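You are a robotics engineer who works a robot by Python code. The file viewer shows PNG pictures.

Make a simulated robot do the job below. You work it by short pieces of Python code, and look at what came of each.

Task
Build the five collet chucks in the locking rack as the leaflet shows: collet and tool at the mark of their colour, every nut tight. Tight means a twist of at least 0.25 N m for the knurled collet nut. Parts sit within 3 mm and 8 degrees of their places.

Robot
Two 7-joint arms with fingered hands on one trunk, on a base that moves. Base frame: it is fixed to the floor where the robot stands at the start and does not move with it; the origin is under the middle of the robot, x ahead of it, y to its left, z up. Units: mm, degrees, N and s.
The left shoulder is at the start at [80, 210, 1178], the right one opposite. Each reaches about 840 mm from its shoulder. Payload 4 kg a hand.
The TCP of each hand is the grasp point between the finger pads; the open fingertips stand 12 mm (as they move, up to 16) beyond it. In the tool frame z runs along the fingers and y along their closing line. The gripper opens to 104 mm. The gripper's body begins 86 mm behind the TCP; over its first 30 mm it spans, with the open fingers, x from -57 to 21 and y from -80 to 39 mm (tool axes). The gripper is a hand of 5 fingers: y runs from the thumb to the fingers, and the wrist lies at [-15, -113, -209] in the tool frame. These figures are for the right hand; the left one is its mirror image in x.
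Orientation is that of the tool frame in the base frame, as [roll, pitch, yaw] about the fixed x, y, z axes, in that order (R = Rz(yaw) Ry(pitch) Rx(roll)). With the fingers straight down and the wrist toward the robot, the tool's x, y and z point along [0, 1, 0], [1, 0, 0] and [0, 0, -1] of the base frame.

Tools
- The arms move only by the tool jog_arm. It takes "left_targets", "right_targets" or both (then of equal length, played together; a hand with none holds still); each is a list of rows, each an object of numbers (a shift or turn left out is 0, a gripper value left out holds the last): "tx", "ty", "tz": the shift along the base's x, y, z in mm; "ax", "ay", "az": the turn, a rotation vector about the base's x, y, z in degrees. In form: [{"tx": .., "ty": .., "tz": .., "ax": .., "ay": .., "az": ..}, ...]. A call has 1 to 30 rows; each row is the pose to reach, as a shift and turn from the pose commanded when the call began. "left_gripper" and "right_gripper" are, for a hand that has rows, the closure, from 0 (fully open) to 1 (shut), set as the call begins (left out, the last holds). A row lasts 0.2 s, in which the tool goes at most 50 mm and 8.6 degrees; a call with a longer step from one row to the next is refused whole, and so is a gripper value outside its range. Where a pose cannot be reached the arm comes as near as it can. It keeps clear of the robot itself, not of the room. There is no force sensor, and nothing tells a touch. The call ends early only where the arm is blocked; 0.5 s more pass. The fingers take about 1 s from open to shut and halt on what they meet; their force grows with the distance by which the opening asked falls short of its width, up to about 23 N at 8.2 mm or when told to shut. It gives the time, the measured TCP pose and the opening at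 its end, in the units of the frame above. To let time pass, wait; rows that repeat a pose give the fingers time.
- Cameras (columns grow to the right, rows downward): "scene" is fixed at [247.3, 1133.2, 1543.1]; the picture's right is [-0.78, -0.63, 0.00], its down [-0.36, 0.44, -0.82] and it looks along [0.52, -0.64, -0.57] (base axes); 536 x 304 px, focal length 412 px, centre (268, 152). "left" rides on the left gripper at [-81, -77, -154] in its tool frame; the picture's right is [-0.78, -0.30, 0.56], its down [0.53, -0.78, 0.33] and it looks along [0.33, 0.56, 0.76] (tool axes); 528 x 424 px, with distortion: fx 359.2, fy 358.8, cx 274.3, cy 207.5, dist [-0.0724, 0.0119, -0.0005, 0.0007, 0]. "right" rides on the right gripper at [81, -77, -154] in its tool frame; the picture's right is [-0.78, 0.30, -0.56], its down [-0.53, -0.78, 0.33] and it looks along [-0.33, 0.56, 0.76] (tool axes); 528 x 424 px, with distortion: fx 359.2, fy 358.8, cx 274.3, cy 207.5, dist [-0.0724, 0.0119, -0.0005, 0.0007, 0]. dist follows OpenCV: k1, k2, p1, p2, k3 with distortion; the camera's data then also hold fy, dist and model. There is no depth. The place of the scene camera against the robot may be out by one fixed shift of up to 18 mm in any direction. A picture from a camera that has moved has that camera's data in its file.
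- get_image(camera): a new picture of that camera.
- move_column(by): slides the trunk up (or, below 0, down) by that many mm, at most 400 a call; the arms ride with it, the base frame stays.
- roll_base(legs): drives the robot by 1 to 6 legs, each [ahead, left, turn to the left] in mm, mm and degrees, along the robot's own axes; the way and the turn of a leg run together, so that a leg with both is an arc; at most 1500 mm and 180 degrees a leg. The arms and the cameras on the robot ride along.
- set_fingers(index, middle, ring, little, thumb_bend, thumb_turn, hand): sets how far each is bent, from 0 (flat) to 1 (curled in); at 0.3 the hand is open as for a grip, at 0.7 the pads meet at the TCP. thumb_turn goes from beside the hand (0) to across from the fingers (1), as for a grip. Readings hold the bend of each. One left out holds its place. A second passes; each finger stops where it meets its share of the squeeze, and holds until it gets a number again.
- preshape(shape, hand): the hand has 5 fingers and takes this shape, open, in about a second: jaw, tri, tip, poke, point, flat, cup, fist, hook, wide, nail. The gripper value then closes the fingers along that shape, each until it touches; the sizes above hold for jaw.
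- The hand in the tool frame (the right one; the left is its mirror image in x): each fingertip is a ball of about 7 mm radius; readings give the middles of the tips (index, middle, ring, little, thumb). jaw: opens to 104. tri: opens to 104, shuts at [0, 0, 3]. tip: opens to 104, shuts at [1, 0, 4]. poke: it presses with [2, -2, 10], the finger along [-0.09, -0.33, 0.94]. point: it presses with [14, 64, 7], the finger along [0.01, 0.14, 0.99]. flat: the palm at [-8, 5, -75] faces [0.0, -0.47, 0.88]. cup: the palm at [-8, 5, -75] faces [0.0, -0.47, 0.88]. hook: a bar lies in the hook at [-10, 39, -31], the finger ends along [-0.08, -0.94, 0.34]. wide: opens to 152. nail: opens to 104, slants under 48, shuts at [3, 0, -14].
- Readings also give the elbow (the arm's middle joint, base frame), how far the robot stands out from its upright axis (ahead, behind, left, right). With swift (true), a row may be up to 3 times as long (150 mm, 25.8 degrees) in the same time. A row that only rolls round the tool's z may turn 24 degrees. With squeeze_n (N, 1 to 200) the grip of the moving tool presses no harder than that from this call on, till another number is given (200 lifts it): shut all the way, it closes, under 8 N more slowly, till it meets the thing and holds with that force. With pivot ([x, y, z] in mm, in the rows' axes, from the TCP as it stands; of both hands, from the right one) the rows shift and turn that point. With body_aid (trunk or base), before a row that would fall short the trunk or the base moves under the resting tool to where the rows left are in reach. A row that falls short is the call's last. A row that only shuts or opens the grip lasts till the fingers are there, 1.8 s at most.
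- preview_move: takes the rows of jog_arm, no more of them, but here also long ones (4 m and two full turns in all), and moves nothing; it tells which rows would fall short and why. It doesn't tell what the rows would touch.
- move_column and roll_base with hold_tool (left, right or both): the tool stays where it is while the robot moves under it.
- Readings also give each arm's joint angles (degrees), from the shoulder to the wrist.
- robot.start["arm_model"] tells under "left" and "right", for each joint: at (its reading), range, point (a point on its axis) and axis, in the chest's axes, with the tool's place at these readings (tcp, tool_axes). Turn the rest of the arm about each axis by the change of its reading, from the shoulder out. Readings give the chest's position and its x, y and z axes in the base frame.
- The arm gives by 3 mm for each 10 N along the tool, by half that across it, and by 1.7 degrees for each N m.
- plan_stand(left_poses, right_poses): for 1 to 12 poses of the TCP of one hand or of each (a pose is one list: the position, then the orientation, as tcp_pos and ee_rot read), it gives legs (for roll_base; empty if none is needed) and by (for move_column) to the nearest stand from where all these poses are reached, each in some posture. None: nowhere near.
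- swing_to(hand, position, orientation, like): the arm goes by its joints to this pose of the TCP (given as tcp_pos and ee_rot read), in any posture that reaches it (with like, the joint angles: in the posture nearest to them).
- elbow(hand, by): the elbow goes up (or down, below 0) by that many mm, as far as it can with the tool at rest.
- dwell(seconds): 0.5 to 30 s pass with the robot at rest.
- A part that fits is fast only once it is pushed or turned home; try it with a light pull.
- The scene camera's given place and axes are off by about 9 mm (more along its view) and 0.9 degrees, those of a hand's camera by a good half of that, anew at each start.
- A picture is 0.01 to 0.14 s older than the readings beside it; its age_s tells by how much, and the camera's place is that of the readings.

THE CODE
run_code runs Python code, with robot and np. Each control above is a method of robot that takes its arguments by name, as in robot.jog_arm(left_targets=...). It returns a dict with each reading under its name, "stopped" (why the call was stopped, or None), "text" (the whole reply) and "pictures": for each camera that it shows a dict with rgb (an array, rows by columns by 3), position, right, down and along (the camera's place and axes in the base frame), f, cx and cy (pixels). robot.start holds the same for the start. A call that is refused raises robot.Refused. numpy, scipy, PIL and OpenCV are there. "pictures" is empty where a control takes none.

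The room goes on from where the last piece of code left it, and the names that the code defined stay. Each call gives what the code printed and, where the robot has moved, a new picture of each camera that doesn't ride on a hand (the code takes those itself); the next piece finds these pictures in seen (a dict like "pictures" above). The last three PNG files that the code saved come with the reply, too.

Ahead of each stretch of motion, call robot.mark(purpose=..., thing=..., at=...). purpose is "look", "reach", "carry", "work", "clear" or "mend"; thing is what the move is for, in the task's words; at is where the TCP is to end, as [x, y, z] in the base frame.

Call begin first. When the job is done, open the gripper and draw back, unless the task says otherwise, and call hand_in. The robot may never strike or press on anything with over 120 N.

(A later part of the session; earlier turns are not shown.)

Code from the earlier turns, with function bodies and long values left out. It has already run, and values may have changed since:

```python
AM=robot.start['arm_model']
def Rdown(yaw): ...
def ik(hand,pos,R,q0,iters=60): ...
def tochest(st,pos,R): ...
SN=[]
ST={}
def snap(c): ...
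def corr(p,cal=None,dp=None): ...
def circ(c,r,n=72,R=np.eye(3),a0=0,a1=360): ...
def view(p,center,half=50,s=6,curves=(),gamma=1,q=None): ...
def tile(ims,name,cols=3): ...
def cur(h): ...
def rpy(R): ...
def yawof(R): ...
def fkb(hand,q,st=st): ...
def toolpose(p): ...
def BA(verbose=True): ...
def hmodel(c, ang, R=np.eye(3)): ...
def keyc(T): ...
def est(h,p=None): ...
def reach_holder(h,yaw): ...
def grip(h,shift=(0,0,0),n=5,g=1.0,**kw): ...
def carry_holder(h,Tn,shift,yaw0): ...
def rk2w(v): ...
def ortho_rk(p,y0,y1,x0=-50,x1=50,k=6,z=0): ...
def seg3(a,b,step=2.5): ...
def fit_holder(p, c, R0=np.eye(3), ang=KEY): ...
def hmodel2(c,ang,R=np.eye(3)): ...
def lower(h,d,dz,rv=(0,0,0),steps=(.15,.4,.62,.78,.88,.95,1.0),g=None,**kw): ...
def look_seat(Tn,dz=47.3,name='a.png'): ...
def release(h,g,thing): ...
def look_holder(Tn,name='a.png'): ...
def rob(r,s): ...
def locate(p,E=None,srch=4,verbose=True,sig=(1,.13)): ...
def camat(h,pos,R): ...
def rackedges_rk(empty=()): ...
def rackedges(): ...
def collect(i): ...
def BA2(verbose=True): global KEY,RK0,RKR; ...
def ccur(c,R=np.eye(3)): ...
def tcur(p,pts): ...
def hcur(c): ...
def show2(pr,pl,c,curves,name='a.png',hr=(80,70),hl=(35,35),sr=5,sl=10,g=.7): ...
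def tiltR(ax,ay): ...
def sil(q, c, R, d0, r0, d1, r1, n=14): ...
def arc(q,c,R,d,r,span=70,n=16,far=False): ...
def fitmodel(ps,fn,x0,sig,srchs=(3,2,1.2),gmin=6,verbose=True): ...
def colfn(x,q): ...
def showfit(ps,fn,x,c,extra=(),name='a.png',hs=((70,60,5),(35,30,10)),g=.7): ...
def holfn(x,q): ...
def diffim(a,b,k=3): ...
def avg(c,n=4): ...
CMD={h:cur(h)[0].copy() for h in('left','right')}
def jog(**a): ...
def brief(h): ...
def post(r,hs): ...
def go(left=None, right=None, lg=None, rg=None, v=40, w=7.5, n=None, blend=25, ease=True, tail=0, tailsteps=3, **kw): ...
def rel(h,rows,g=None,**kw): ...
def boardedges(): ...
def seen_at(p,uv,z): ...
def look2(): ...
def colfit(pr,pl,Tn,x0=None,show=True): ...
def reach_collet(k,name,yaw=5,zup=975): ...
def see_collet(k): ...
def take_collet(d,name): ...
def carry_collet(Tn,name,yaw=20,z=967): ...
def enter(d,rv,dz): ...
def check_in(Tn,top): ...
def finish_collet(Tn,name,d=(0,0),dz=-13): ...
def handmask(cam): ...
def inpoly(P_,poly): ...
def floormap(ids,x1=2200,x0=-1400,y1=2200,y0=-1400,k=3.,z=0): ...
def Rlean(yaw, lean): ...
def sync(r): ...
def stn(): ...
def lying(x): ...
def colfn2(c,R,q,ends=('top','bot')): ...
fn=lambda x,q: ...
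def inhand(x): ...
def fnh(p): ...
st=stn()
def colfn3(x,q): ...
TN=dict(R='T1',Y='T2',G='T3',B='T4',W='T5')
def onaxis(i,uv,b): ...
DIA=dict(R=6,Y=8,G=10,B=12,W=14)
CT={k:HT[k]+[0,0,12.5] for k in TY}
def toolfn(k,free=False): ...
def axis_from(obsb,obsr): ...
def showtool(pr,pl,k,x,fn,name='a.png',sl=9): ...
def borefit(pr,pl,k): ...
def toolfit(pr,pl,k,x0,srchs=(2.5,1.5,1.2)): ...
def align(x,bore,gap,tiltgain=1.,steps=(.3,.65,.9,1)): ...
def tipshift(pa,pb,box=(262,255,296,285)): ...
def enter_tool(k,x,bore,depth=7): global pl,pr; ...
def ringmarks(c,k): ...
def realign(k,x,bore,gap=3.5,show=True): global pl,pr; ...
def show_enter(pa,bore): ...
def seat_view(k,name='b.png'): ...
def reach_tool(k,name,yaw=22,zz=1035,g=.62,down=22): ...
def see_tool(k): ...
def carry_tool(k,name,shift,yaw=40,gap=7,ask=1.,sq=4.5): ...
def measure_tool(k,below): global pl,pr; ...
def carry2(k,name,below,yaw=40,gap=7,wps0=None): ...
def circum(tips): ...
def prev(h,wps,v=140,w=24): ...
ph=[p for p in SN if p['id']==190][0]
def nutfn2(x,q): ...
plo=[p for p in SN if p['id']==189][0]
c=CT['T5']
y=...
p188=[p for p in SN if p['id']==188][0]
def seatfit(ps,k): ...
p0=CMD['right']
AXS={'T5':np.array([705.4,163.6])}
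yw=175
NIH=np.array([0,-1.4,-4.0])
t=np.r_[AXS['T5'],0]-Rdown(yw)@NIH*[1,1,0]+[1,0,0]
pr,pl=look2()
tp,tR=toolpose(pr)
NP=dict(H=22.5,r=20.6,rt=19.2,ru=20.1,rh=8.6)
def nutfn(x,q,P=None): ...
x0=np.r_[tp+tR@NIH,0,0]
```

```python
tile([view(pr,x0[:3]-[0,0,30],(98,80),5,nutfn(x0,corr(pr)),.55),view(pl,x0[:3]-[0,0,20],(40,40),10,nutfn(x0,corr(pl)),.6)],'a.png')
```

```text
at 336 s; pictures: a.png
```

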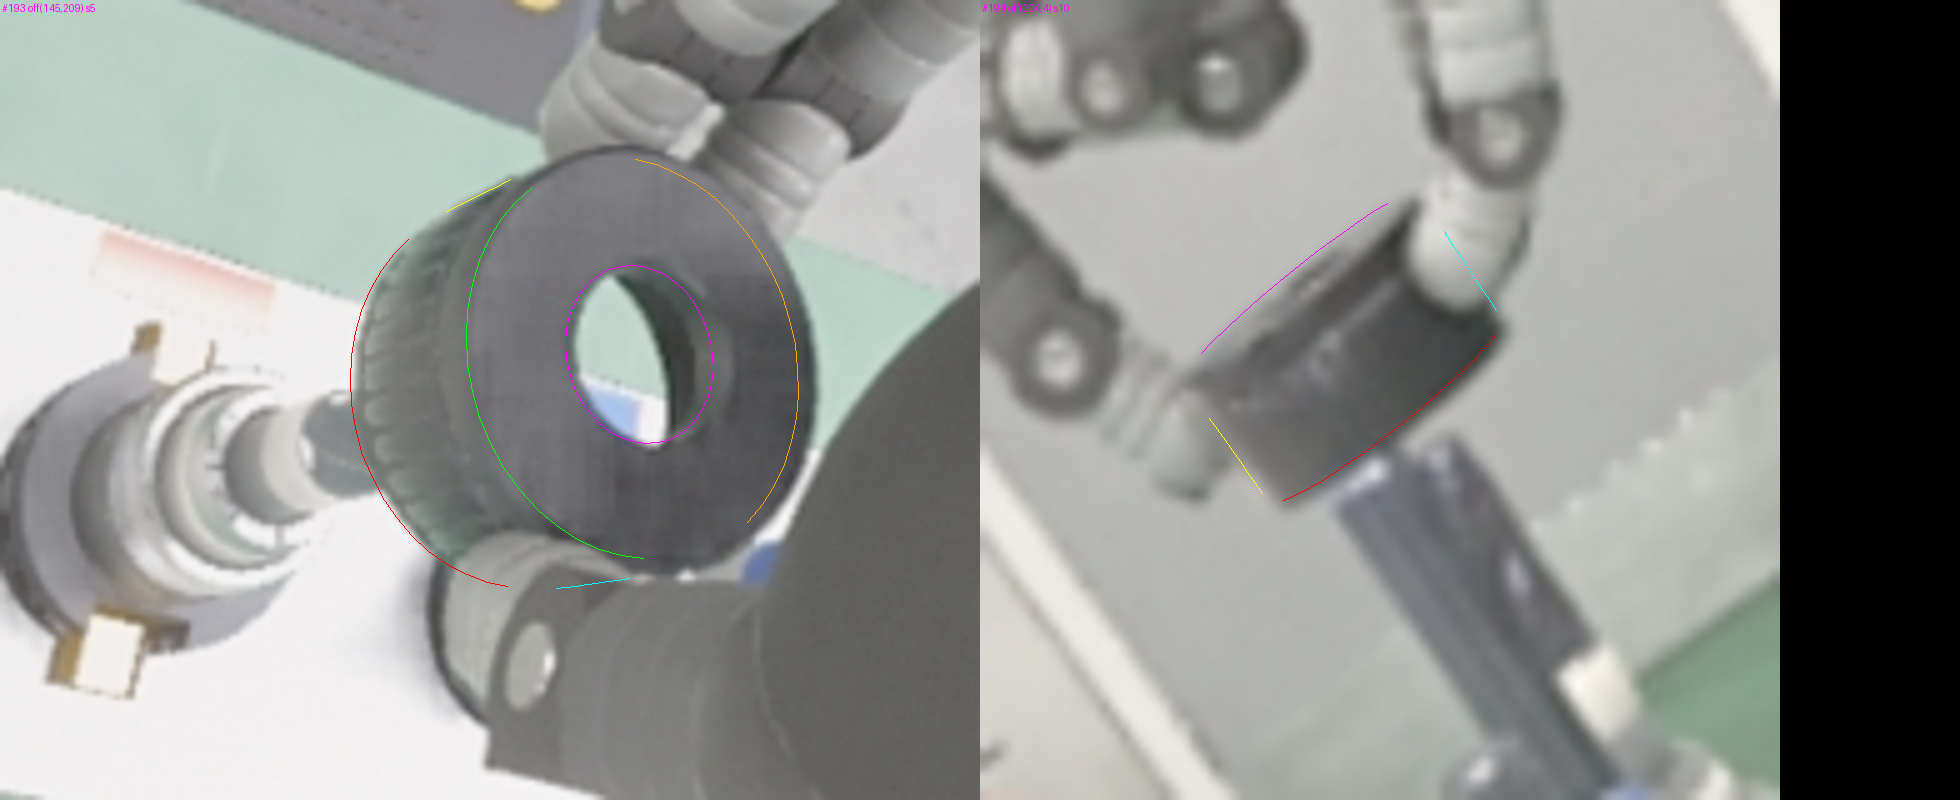

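```python
def nutfn(x,q,P=None):
    P=P or NP; R=tiltR(*x[3:5]); c=x[:3]; H=P['H']
    el=(np.array(q['position'])-c); el=el[2]/np.linalg.norm(el)
    out=[arc(q,c,R,H-.3,P['r']-.3,60,20)]+sil(q,c,R,7,P['r'],H-2,P['r'],8)
    if el>.3: out+=[circ(c,P['rh'],40,R),arc(q,c,R,.8,P['ru'],85,30,far=True),arc(q,c,R,0,P['rt'],60,16)]
    else: out+=[arc(q,c,R,0,P['rt'],60,16,far=q['position'][2]>x0[2])]
    return out
def nutfree(x,q): return nutfn(x,q,dict(H=x[5],r=x[6],rt=x[7],ru=x[8],rh=x[9]))
y=fitmodel([pr,pl],nutfree,np.r_[x0[:3]+tR@[-1.2,0,-.5],0,0,23,20.8,19.3,20.6,8.6],[2,2,2,3,3,2,.7,.7,.7,.7],(3.5,2,1.5,1.2),gmin=5)
print(tR.T@(y[:3]-tp))
tile([view(pr,y[:3]-[0,0,10],(62,56),8,nutfree(y,corr(pr)),.55),view(pl,y[:3]-[0,0,15],(30,30),14,nutfree(y,corr(pl))+[np.array([np.r_[AXS['T5'],943],np.r_[AXS['T5'],1002.5]])],.6)],'a.png')
```

```text
fit [ 705.05  163.99 1032.67    0.43    0.9    23.67   20.99   19.79   21.17    8.63] inl [(80, 122), (34, 52)]
[-1.2  -0.68 -3.8 ]
at 336 s; pictures: a.png
```

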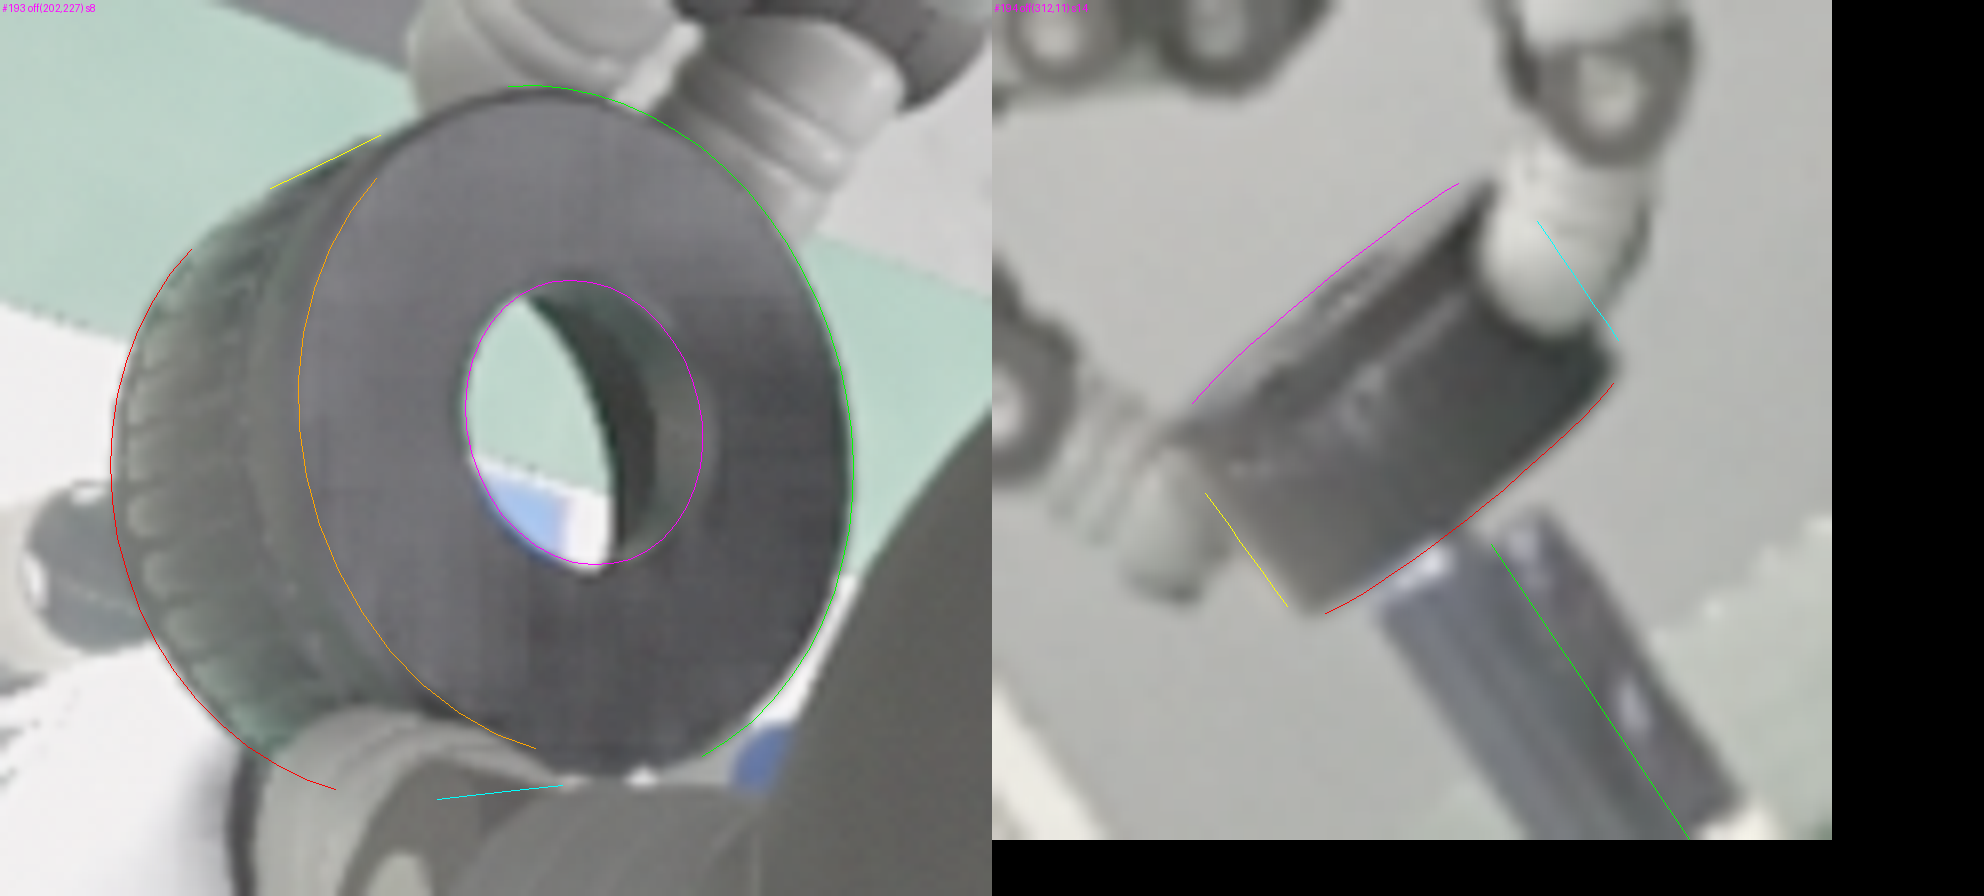

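```python
NP=dict(H=23.2,r=21.0,rt=19.7,ru=21.1,rh=8.65); NIH=tR.T@(y[:3]-tp)
def nutmeas(h='right',show=True,sig=(1.5,1.5,1.5,2,2),guess=None,T=None):
    global pr,pl,x0
    pr=snap('right'); pl=snap('left'); locate(pr,verbose=False); locate(pl,verbose=False); ph,po=(pr,pl) if h=='right' else (pl,pr)
    tp,tR=toolpose(ph); x0=np.r_[tp+tR@NIH,0,0] if guess is None else np.array(guess,float)
    x=fitmodel([ph,po],nutfn,x0,sig,(3,2,1.2),gmin=5); print('tcp',tp,'err',tp-CMD[h],'nut in hand',tR.T@(x[:3]-tp))
    ax=[np.array([np.r_[AXS[T],900],np.r_[AXS[T],1020]]),circ(np.r_[AXS[T],930.3],15.2)] if T else []
    if show:
        D=np.linalg.norm(np.array(corr(po)['position'])-x[:3]); hw=int(min(70,45*359/D+6)); 
        tile([view(ph,x[:3]-[0,0,14],(80,65),6,nutfn(x,corr(ph))+ax,.55),view(po,x[:3]-[0,0,15],(hw,hw),int(390/hw),nutfn(x,corr(po))+ax,.6)],'a.png')
    return x
pa=pr
rel('right',[(0.3,0,-8),(0.3,0,-16),(0.3,0,-22),(0.3,0,-28),(0.3,0,-35)])
pb=snap('right'); ts=tipshift(pa,pb,box=(250,250,300,305)); print(ts,ST['right_fingertips'])
if np.abs(ts[0]).max()<1.5:
    rel('right',[(0,0,-10),(0,0,-22),(0,0,-32),(0,0,-38)])
x=nutmeas(T='T5')
```

```text
right [703.3 164.  995.7] err [-2.    0.28  2.7 ] yaw 174.7 z [-0.005, 0.002, -1.0] open 33.1 q [32, 87, -101, 69, 119, -104, -131] t 337.3
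(array([-12.,  12.]), 0.12) [[9.4, 22.4, 3.9], [-9.4, 22.6, 4.0], [-25.3, -3.5, -66.3], [-35.8, -5.8, -69.4], [-0.4, -26.7, 3.1]]
fit [706.22 164.12 998.36   0.14   0.88] inl [(67, 122), (22, 52)]
tcp [705.37 163.16 994.47] err [ 0.07 -0.56  1.47] nut in hand [-1.03 -0.74 -3.89]
at 337 s; pictures: scene, a.png
```

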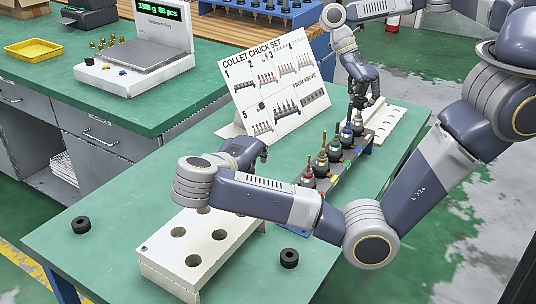

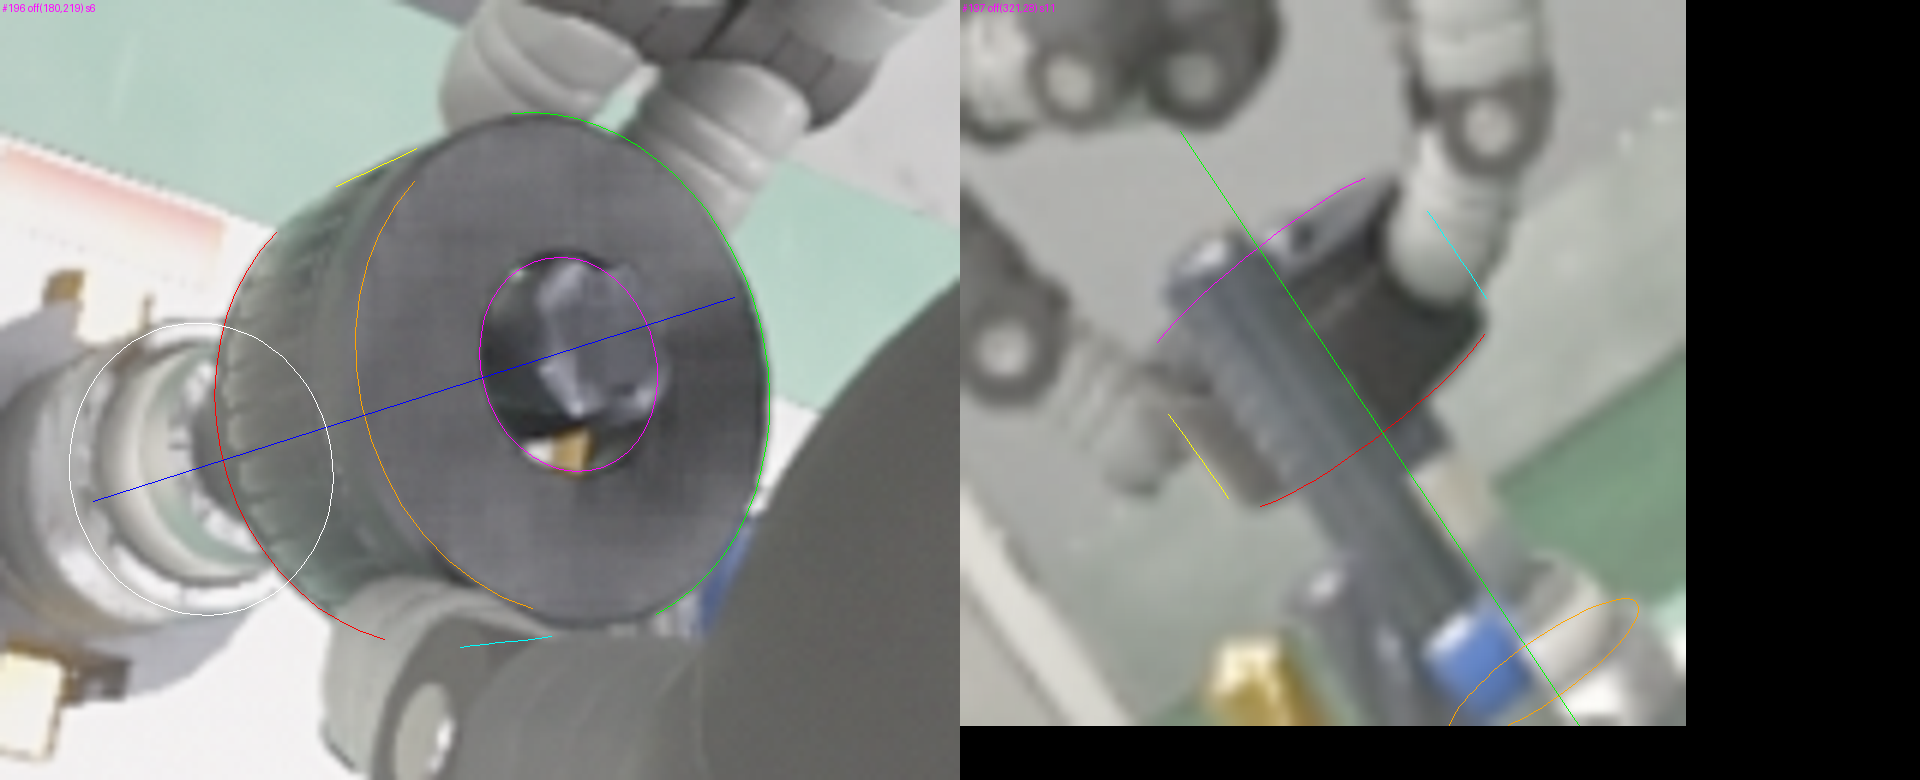

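```python
rel('right',[(-.4,-.3,-10),(-.6,-.4,-22),(-.6,-.4,-33),(-.6,-.4,-39),(-.6,-.4,-42)]); print(ST['right_fingertips'])
x=nutmeas(T='T5')
```

```text
right [702.9 163.9 952.4] err [-1.8   0.58  1.4 ] yaw 174.8 z [-0.003, 0.002, -1.0] open 33.1 q [31, 82, -104, 67, 115, -100, -133] t 338.6
[[9.4, 22.4, 3.9], [-9.4, 22.6, 4.0], [-25.3, -3.5, -66.3], [-35.8, -5.8, -69.4], [-0.4, -26.7, 3.1]]
fit [704.91 163.97 955.7   -0.82   0.63] inl [(45, 122), (19, 52)]
tcp [703.9  162.92 951.68] err [-0.8  -0.4   0.68] nut in hand [-1.14 -0.89 -4.03]
at 339 s; pictures: scene, a.png
```

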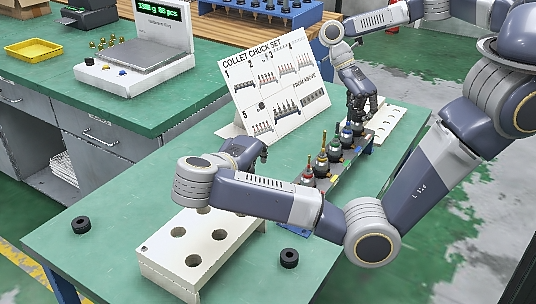

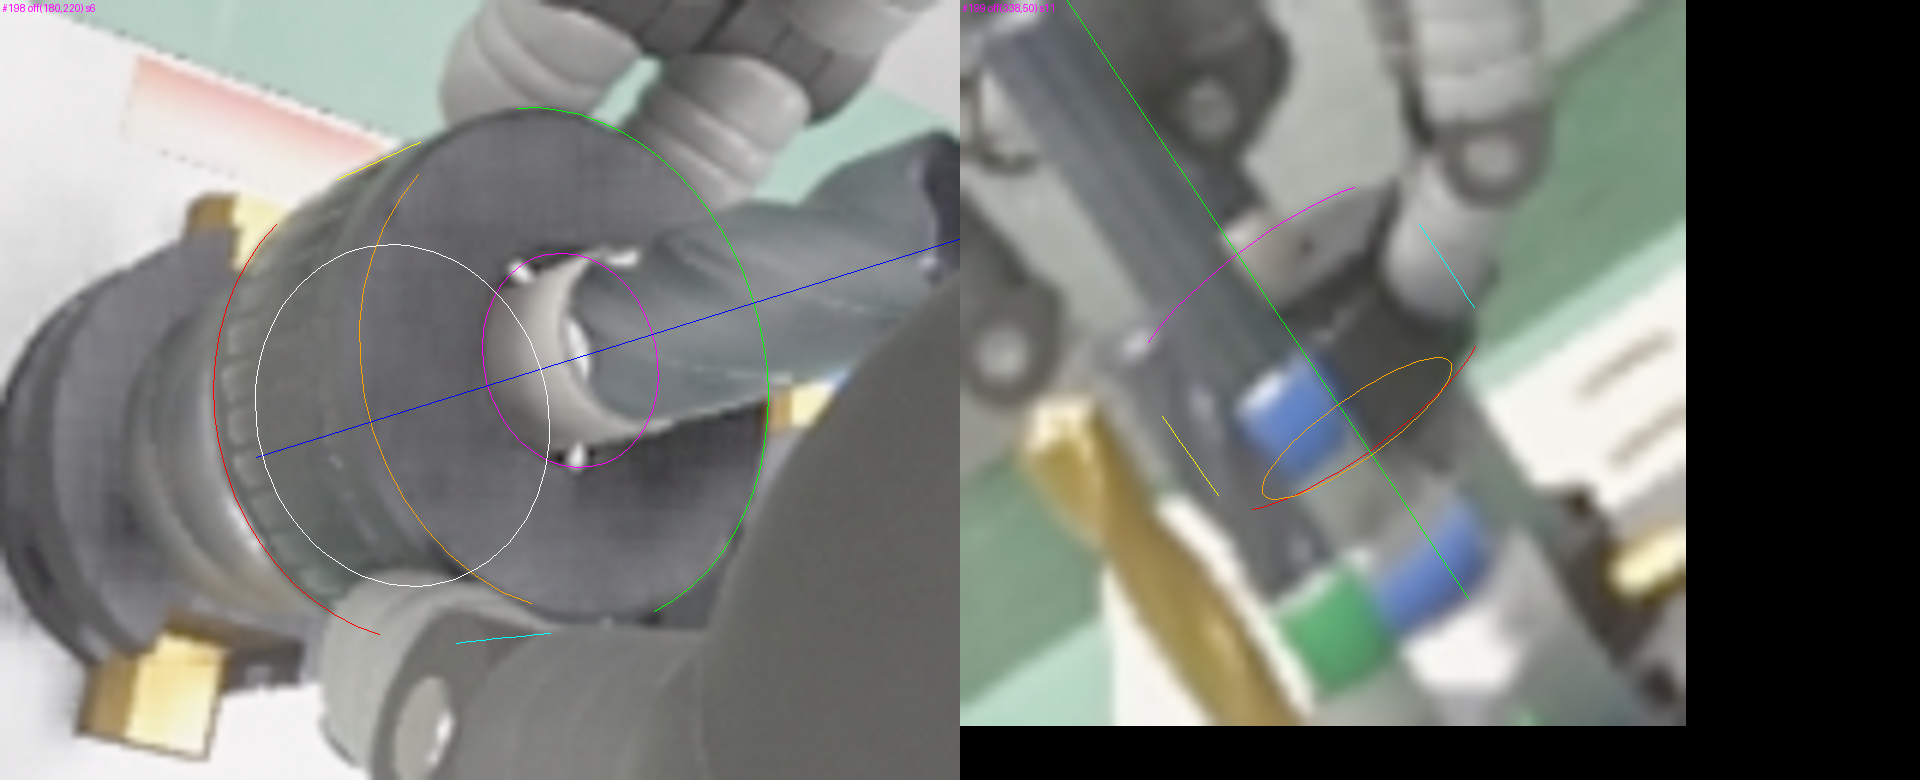

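```python
rel('right',[(.3,-.2,-2.5),(.3,-.2,-4.5),(.3,-.2,-6)]); print(ST['right_fingertips'])
x=nutmeas(T='T5')
```

```text
right [703.1 162.7 950.4] err [-1.9  -0.42  5.4 ] yaw 174.8 z [-0.002, 0.002, -1.0] open 33.1 q [30, 82, -104, 66, 115, -100, -133] t 339.4
[[9.4, 22.4, 3.9], [-9.4, 22.6, 4.0], [-25.3, -3.5, -66.3], [-35.8, -5.8, -69.4], [0.0, -27.5, 3.1]]
fit [704.97 163.52 954.44  -0.44  -0.01] inl [(59, 122), (21, 52)]
tcp [704.23 162.94 949.62] err [-0.77 -0.18  4.62] nut in hand [-0.64 -0.66 -4.82]
at 339 s; pictures: scene, a.png
```

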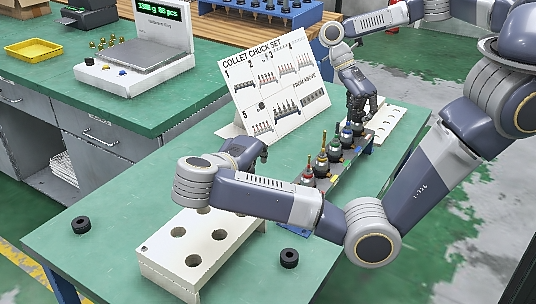

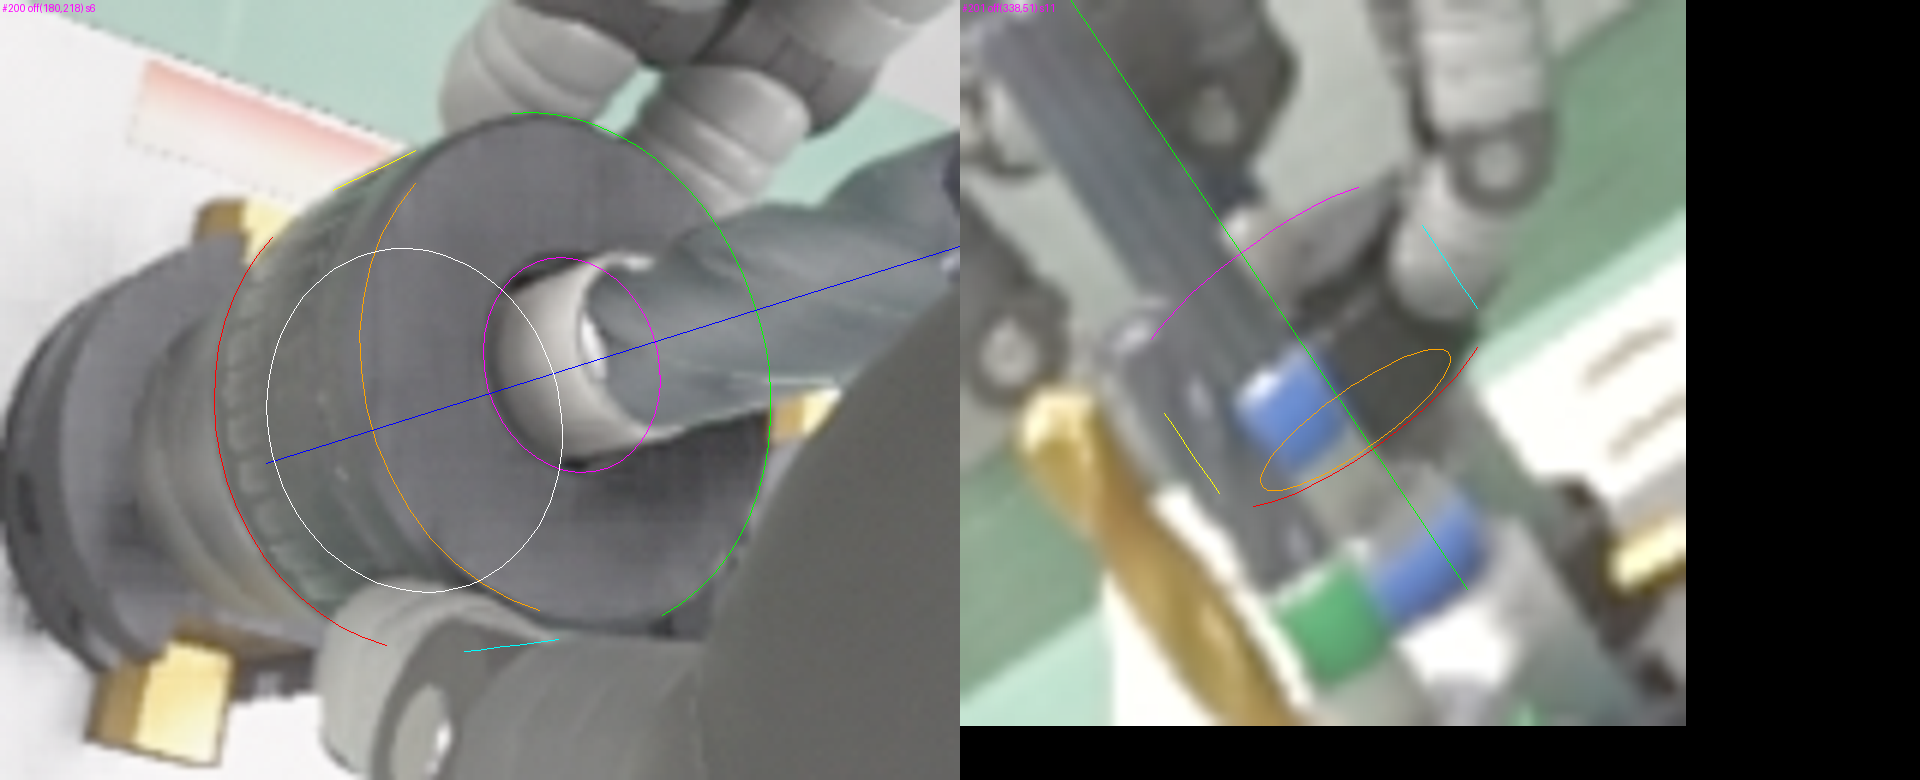

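```python
def turn(h,deg,step=20,dz=0,g=None,**kw):
    n=int(np.ceil(abs(deg)/step-1e-6)); y0=yawof(cur(h)[1])
    r=rel(h,[(0,0,dz*(i+1)/n,0,0,deg*(i+1)/n) for i in range(n)],g=g,**kw)
    dy=(yawof(cur(h)[1])-y0-deg+180)%360-180; print('turn lag',round(dy,2),ST[h+'_fingertips']); return dy
robot.mark(purpose='work',thing='collet nut',at=cur('right')[0].tolist())
pa=pr; NIH=np.array([-.64,-.66,-4.8])
turn('right',-90,15)
x=nutmeas(T='T5')
tile([view(pa,(255,282),(70,65),7,[],.5),view(pr,(255,282),(70,65),7,[],.5)],'b.png')
```

```text
right [704.2 164.6 949.3] err [-0.8   1.48  4.3 ] yaw 84.8 z [-0.003, 0.006, -1.0] open 33.2 q [62, 82, -108, 96, 113, -49, -59] t 340.9
turn lag -0.0 [[9.4, 22.4, 3.9], [-7.8, 23.0, 3.8], [-25.3, -3.5, -66.3], [-35.8, -5.8, -69.4], [-2.0, -26.7, 2.8]]
fit [705.38 163.86 953.87   0.1    0.02] inl [(50, 122), (19, 52)]
tcp [703.78 164.09 949.37] err [-1.22  0.97  4.37] nut in hand [-1.62 -0.06 -4.5 ]
at 341 s; pictures: scene, a.png, b.png
```

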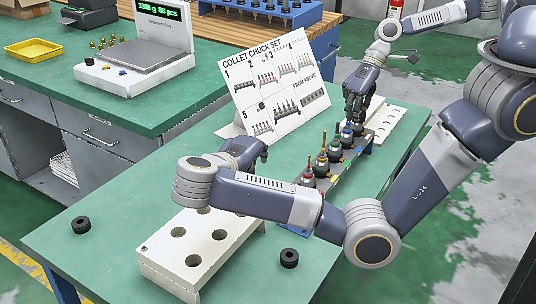

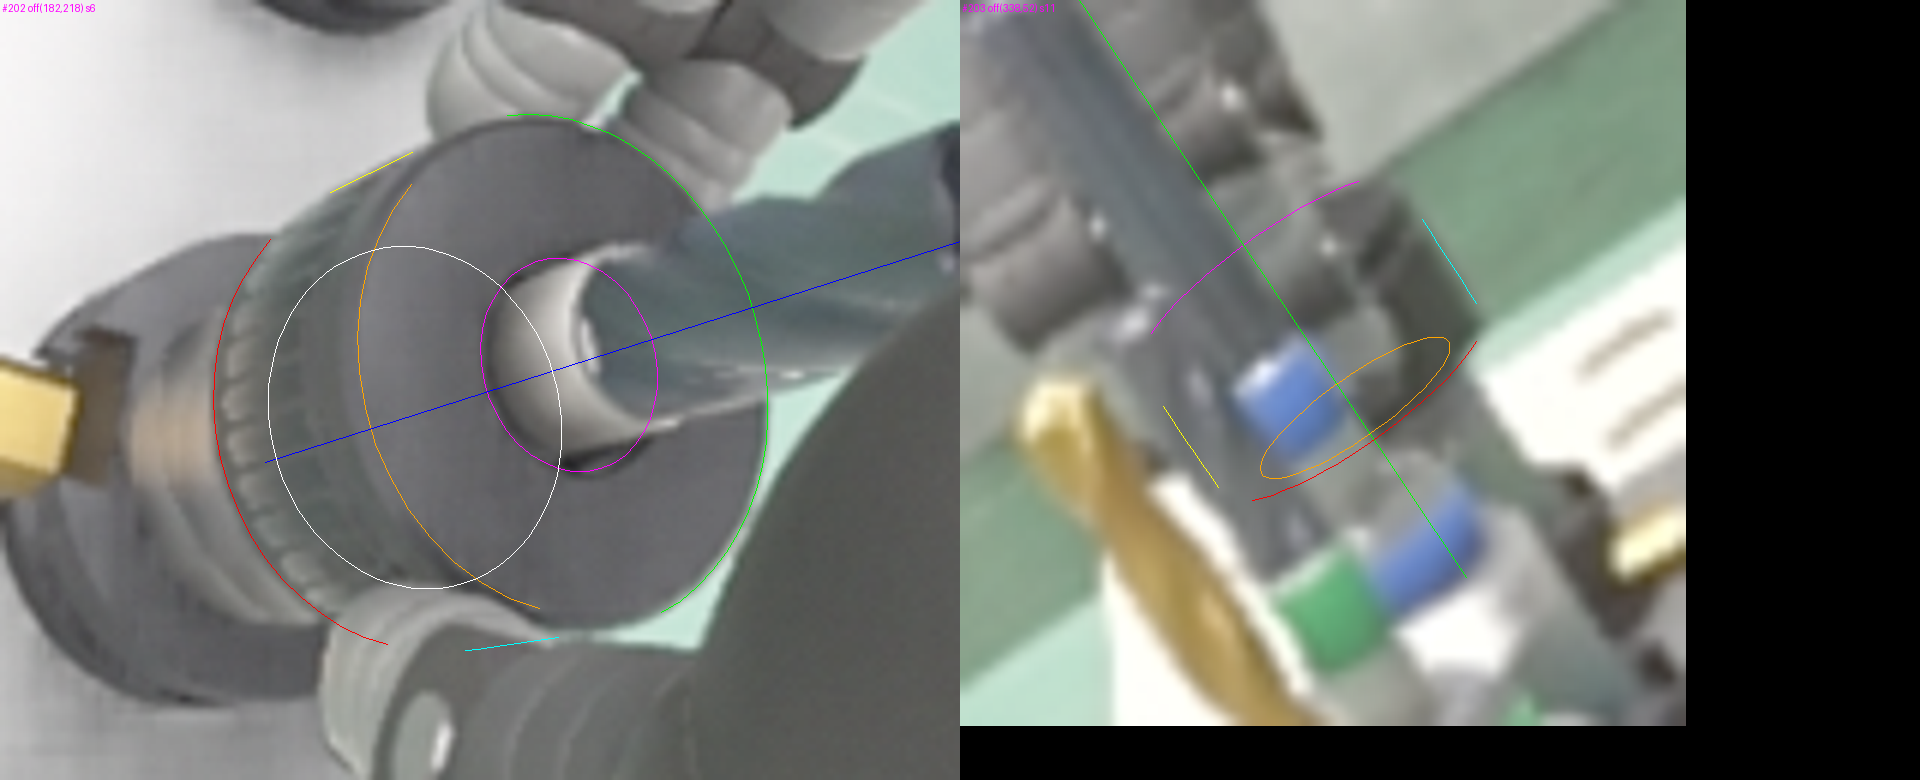

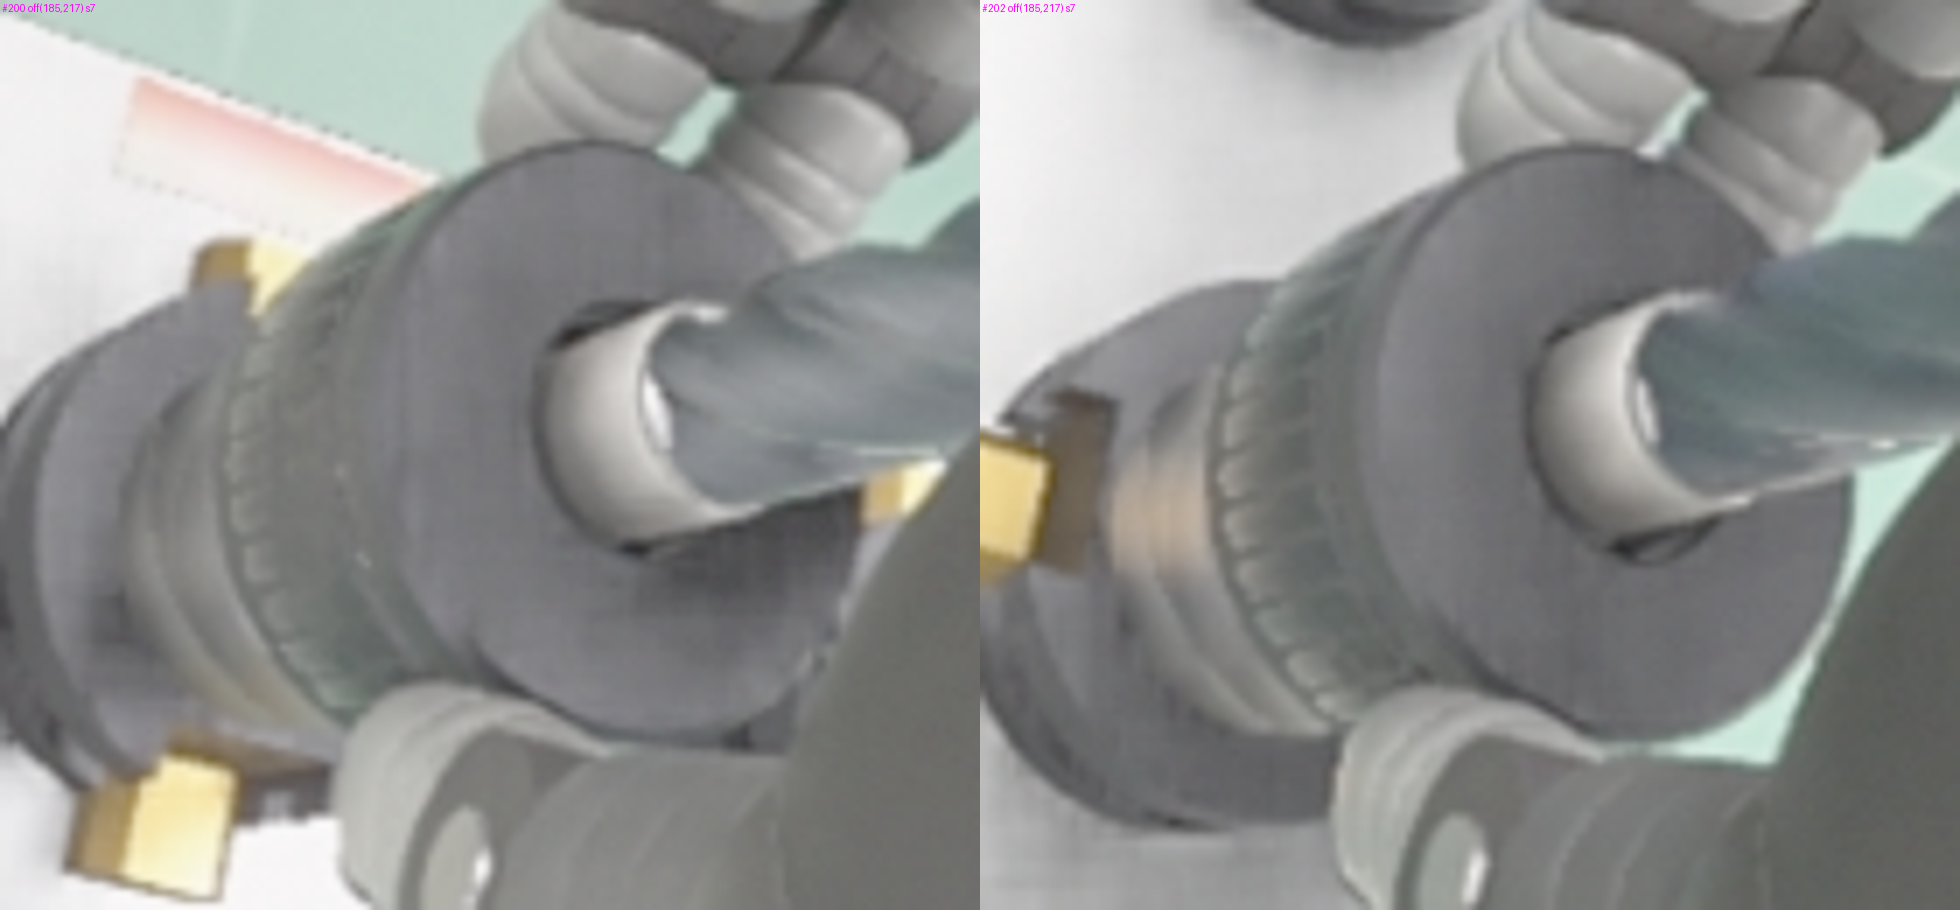

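```python
pa=pr
turn('right',-150,18.75)
x=nutmeas(T='T5')
```

```text
right [703.6 161.  949.2] err [-1.4  -2.12  4.2 ] yaw -65.1 z [0.008, -0.006, -1.0] open 33.8 q [31, 68, -99, 102, 43, -116, 140] t 343.3
turn lag 0.1 [[8.7, 22.6, 5.1], [-7.8, 22.8, 2.6], [-25.3, -3.5, -66.3], [-35.8, -5.8, -69.4], [-0.2, -26.0, 2.7]]
fit [704.05 162.91 953.46   0.02  -1.08] inl [(54, 122), (14, 52)]
tcp [704.53 163.16 948.59] err [-0.47  0.04  3.59] nut in hand [-0.51  0.07 -4.87]
at 343 s; pictures: scene, a.png
```

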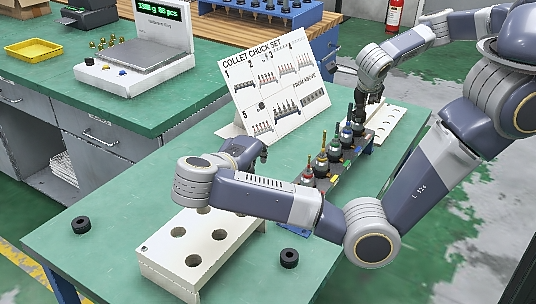

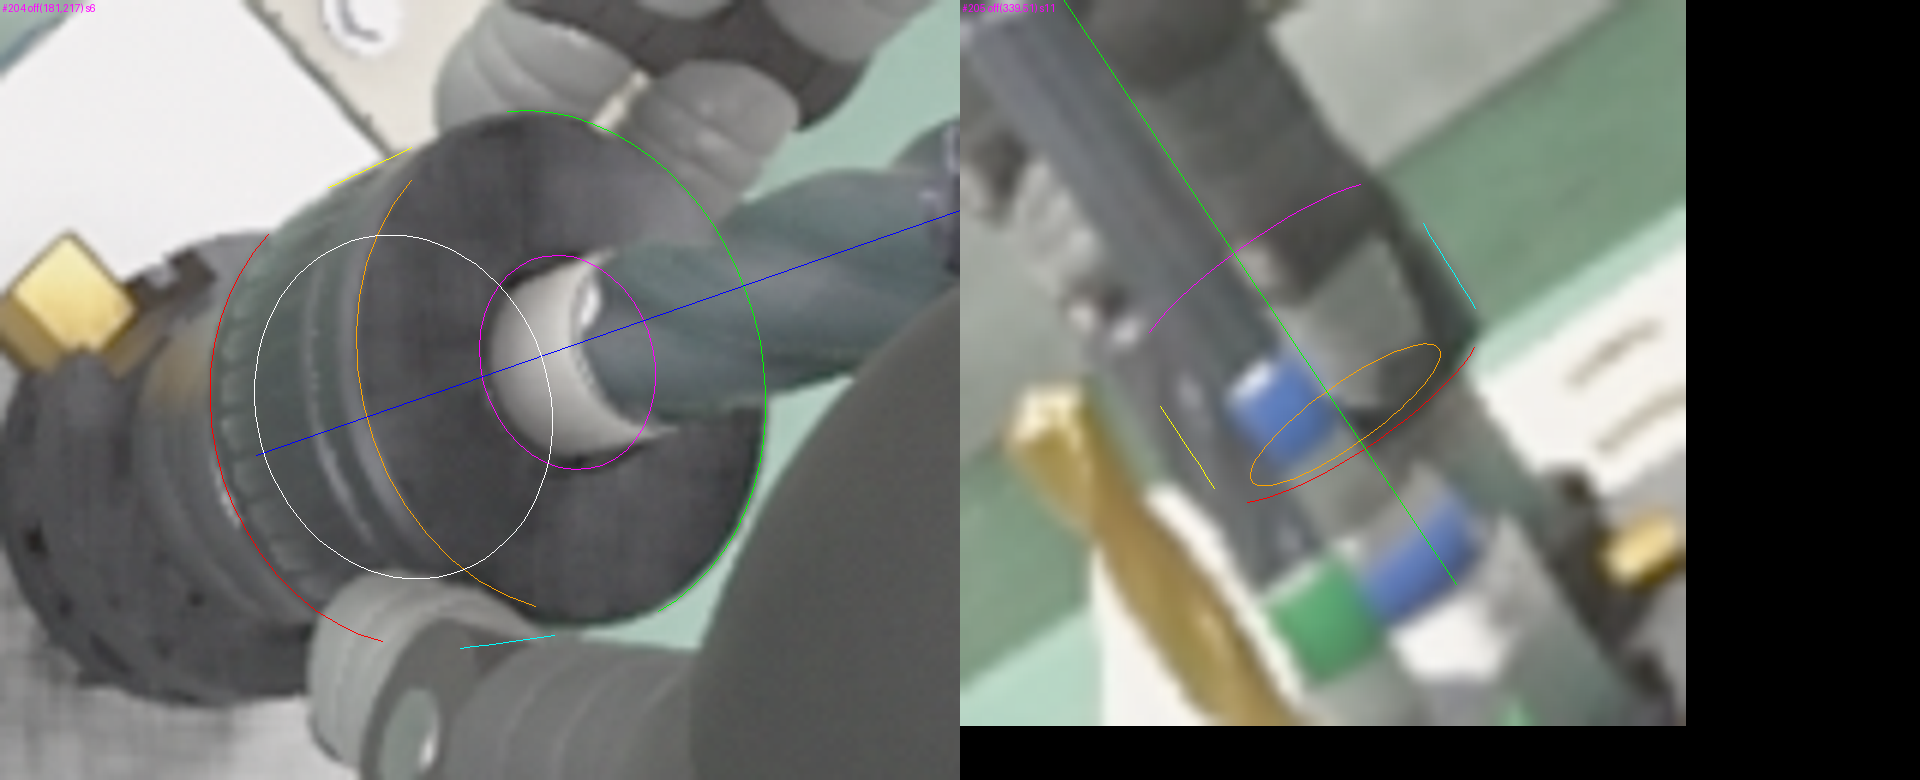

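```python
def rewind(h,deg,g=.52,d=(0,0,0),step=22):
    n=int(np.ceil(abs(deg)/step-1e-6)); d=np.array(d,float)
    rel(h,[(0,0,0)]+[(*(d*(i+1)/n),0,0,deg*(i+1)/n) for i in range(n)],g=g)
def grip(h,sq=200):
    rel(h,[(0,0,0)],g=1.0,squeeze_n=sq); print(ST[h+'_fingertips'],circum(ST[h+'_fingertips']))
t0=ST['t']
rewind('right',240)
pr=snap('right'); locate(pr,verbose=False); tp,tR=toolpose(pr); print(tp, tp-CMD['right'])
x=nutmeas(T='T5',guess=[705.2,163.6,953.4,0,0])
```

```text
right [703.1 161.5 946.4] err [-1.9  -1.62  1.4 ] yaw 40.9 z [0.002, -0.008, -1.0] open 50.1 q [56, 100, -128, 114, 44, -20, 55] t 345.8
[703.39 162.2  945.67] [-1.61 -0.92  0.67]
fit [704.64 162.87 953.19  -0.45   0.67] inl [(55, 122), (23, 52)]
tcp [703.39 162.22 945.68] err [-1.61 -0.9   0.68] nut in hand [-0.36  1.37 -7.51]
at 346 s; pictures: scene, a.png
```

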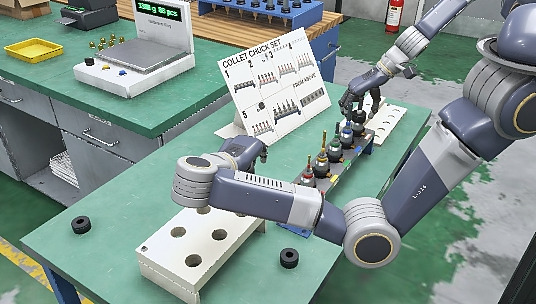

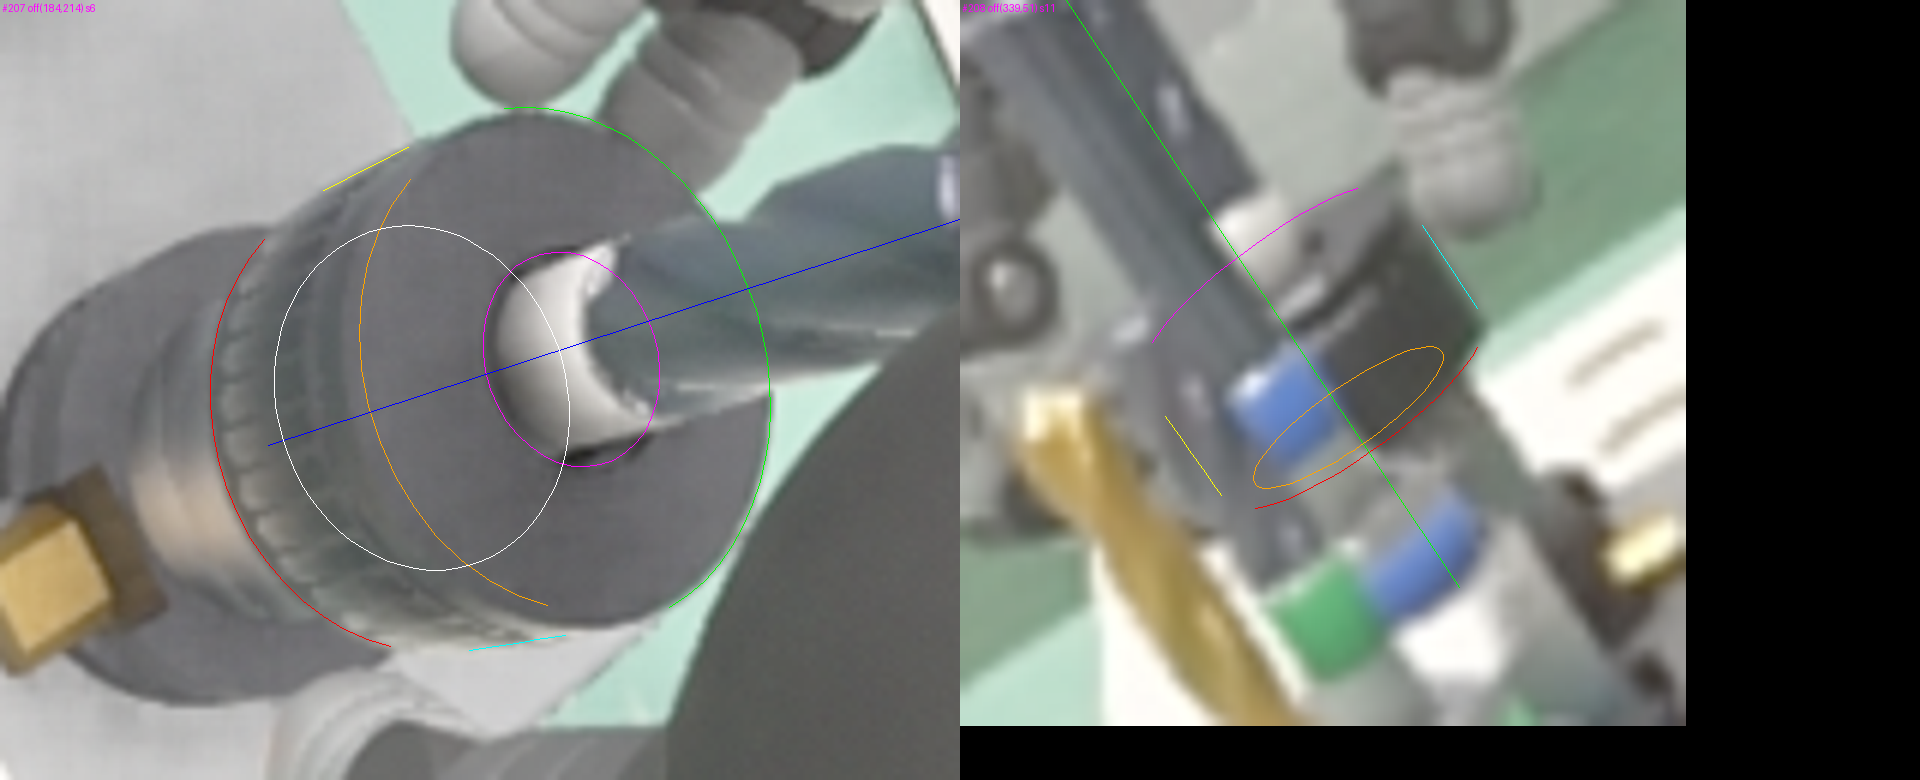

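```python
def post(r,hs):
    if r['stopped']: print('STOPPED',r['stopped'])
    for l in r['text'].split('\n'):
        if 'reach' in l or 'short' in l or 'block' in l or not any(l.startswith(k+':') for k in r): print('!!',l)
    for h in hs: brief(h)
def prevturn(h,degs,step=20):
    rows=[];a=0
    for d in degs:
        n=int(np.ceil(abs(d)/step-1e-6)); rows+=[dict(az=a+d*(i+1)/n) for i in range(n)]; a+=d
    r=robot.preview_move(**{h+'_targets':rows}); print(degs,len(rows),r['text'].split('\n')[0][:300])
prevturn('right',[134]); prevturn('right',[-120]); prevturn('right',[-100,100])
print(ST["right joints allow a turn about the tool's z of"])
# family of postures for this pose
c=np.r_[AXS['T5'],946]
for yw in(175,110,40,-20,-80,-140):
    S=[]
    for e in range(40):
        q0=np.array([np.random.uniform(a*.6,b*.6) for a,b in AM['right']['range']]); q0[3]=90
        q,ok=ik('right',*tochest(st,c,Rdown(yw)),q0,80)
        if ok and abs(q[4])<150 and q[5]<0:
            el=fkb('right',q)[2][3]; S.append((round(el[2]),round(el[1]),np.round(q).astype(int).tolist()))
    S.sort(); print(yw,S[0],S[len(S)//2],S[-1])
```

```text
[134] 7 every row is in reach
[-120] 6 every row is in reach
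[-100, 100] 10 every row is in reach
[140.0, 0.0]
175 (1165, -33, [30, 68, -83, 65, 95, -113, -130]) (1199, -40, [31, 75, -93, 65, 104, -107, -132]) (1307, -11, [24, 93, -124, 65, 135, -90, -141])
110 (1028, 4, [36, 37, -38, 83, 64, -113, -83]) (1031, -1, [38, 38, -41, 83, 65, -112, -82]) (1198, -130, [54, 74, -97, 83, 112, -73, -81])
40 (979, 97, [10, 10, 0, 113, 25, -94, -36]) (982, 141, [-29, 13, 43, 113, 18, -97, -43]) (1414, -64, [41, 114, -145, 113, -5, -13, 121])
-20 (978, 85, [15, 8, -32, 116, -21, -95, 37]) (979, 133, [-55, 9, 43, 116, -27, -91, 28]) (1151, 372, [100, -64, -75, 116, -50, -54, -17])
-80 (1009, 219, [-52, 29, 39, 94, -61, -113, 76]) (1011, 223, [-53, 30, 41, 94, -62, -112, 76]) (1215, 390, [-72, 77, 103, 94, -112, -63, 73])
-140 (1142, 329, [-49, 64, 78, 70, -92, -113, 121]) (1155, 336, [-50, 66, 82, 70, -96, -110, 122]) (1329, 45, [14, 97, -130, 70, 121, -93, -170])
at 346 s; pictures: scene
```

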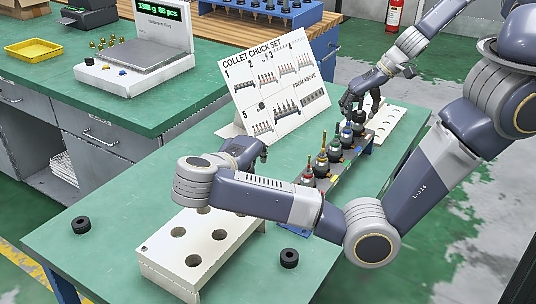

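```python
AXS['T5']=np.array([705.0,163.3])
rel('right',[(.8*(i+1)/6,.6*(i+1)/6,0,0,0,128*(i+1)/6) for i in range(6)])
prevturn('right',[-200,200],25); prevturn('right',[-230,230],25)
```

```text
right [703.1 163.8 948. ] err [-2.7   0.08  3.  ] yaw 169.1 z [-0.001, 0.005, -1.0] open 50.1 q [33, 77, -98, 66, 110, -101, -128] t 349.0
[-200, 200] 16 every row is in reach
[-230, 230] 20 every row is in reach
at 349 s; pictures: scene
```

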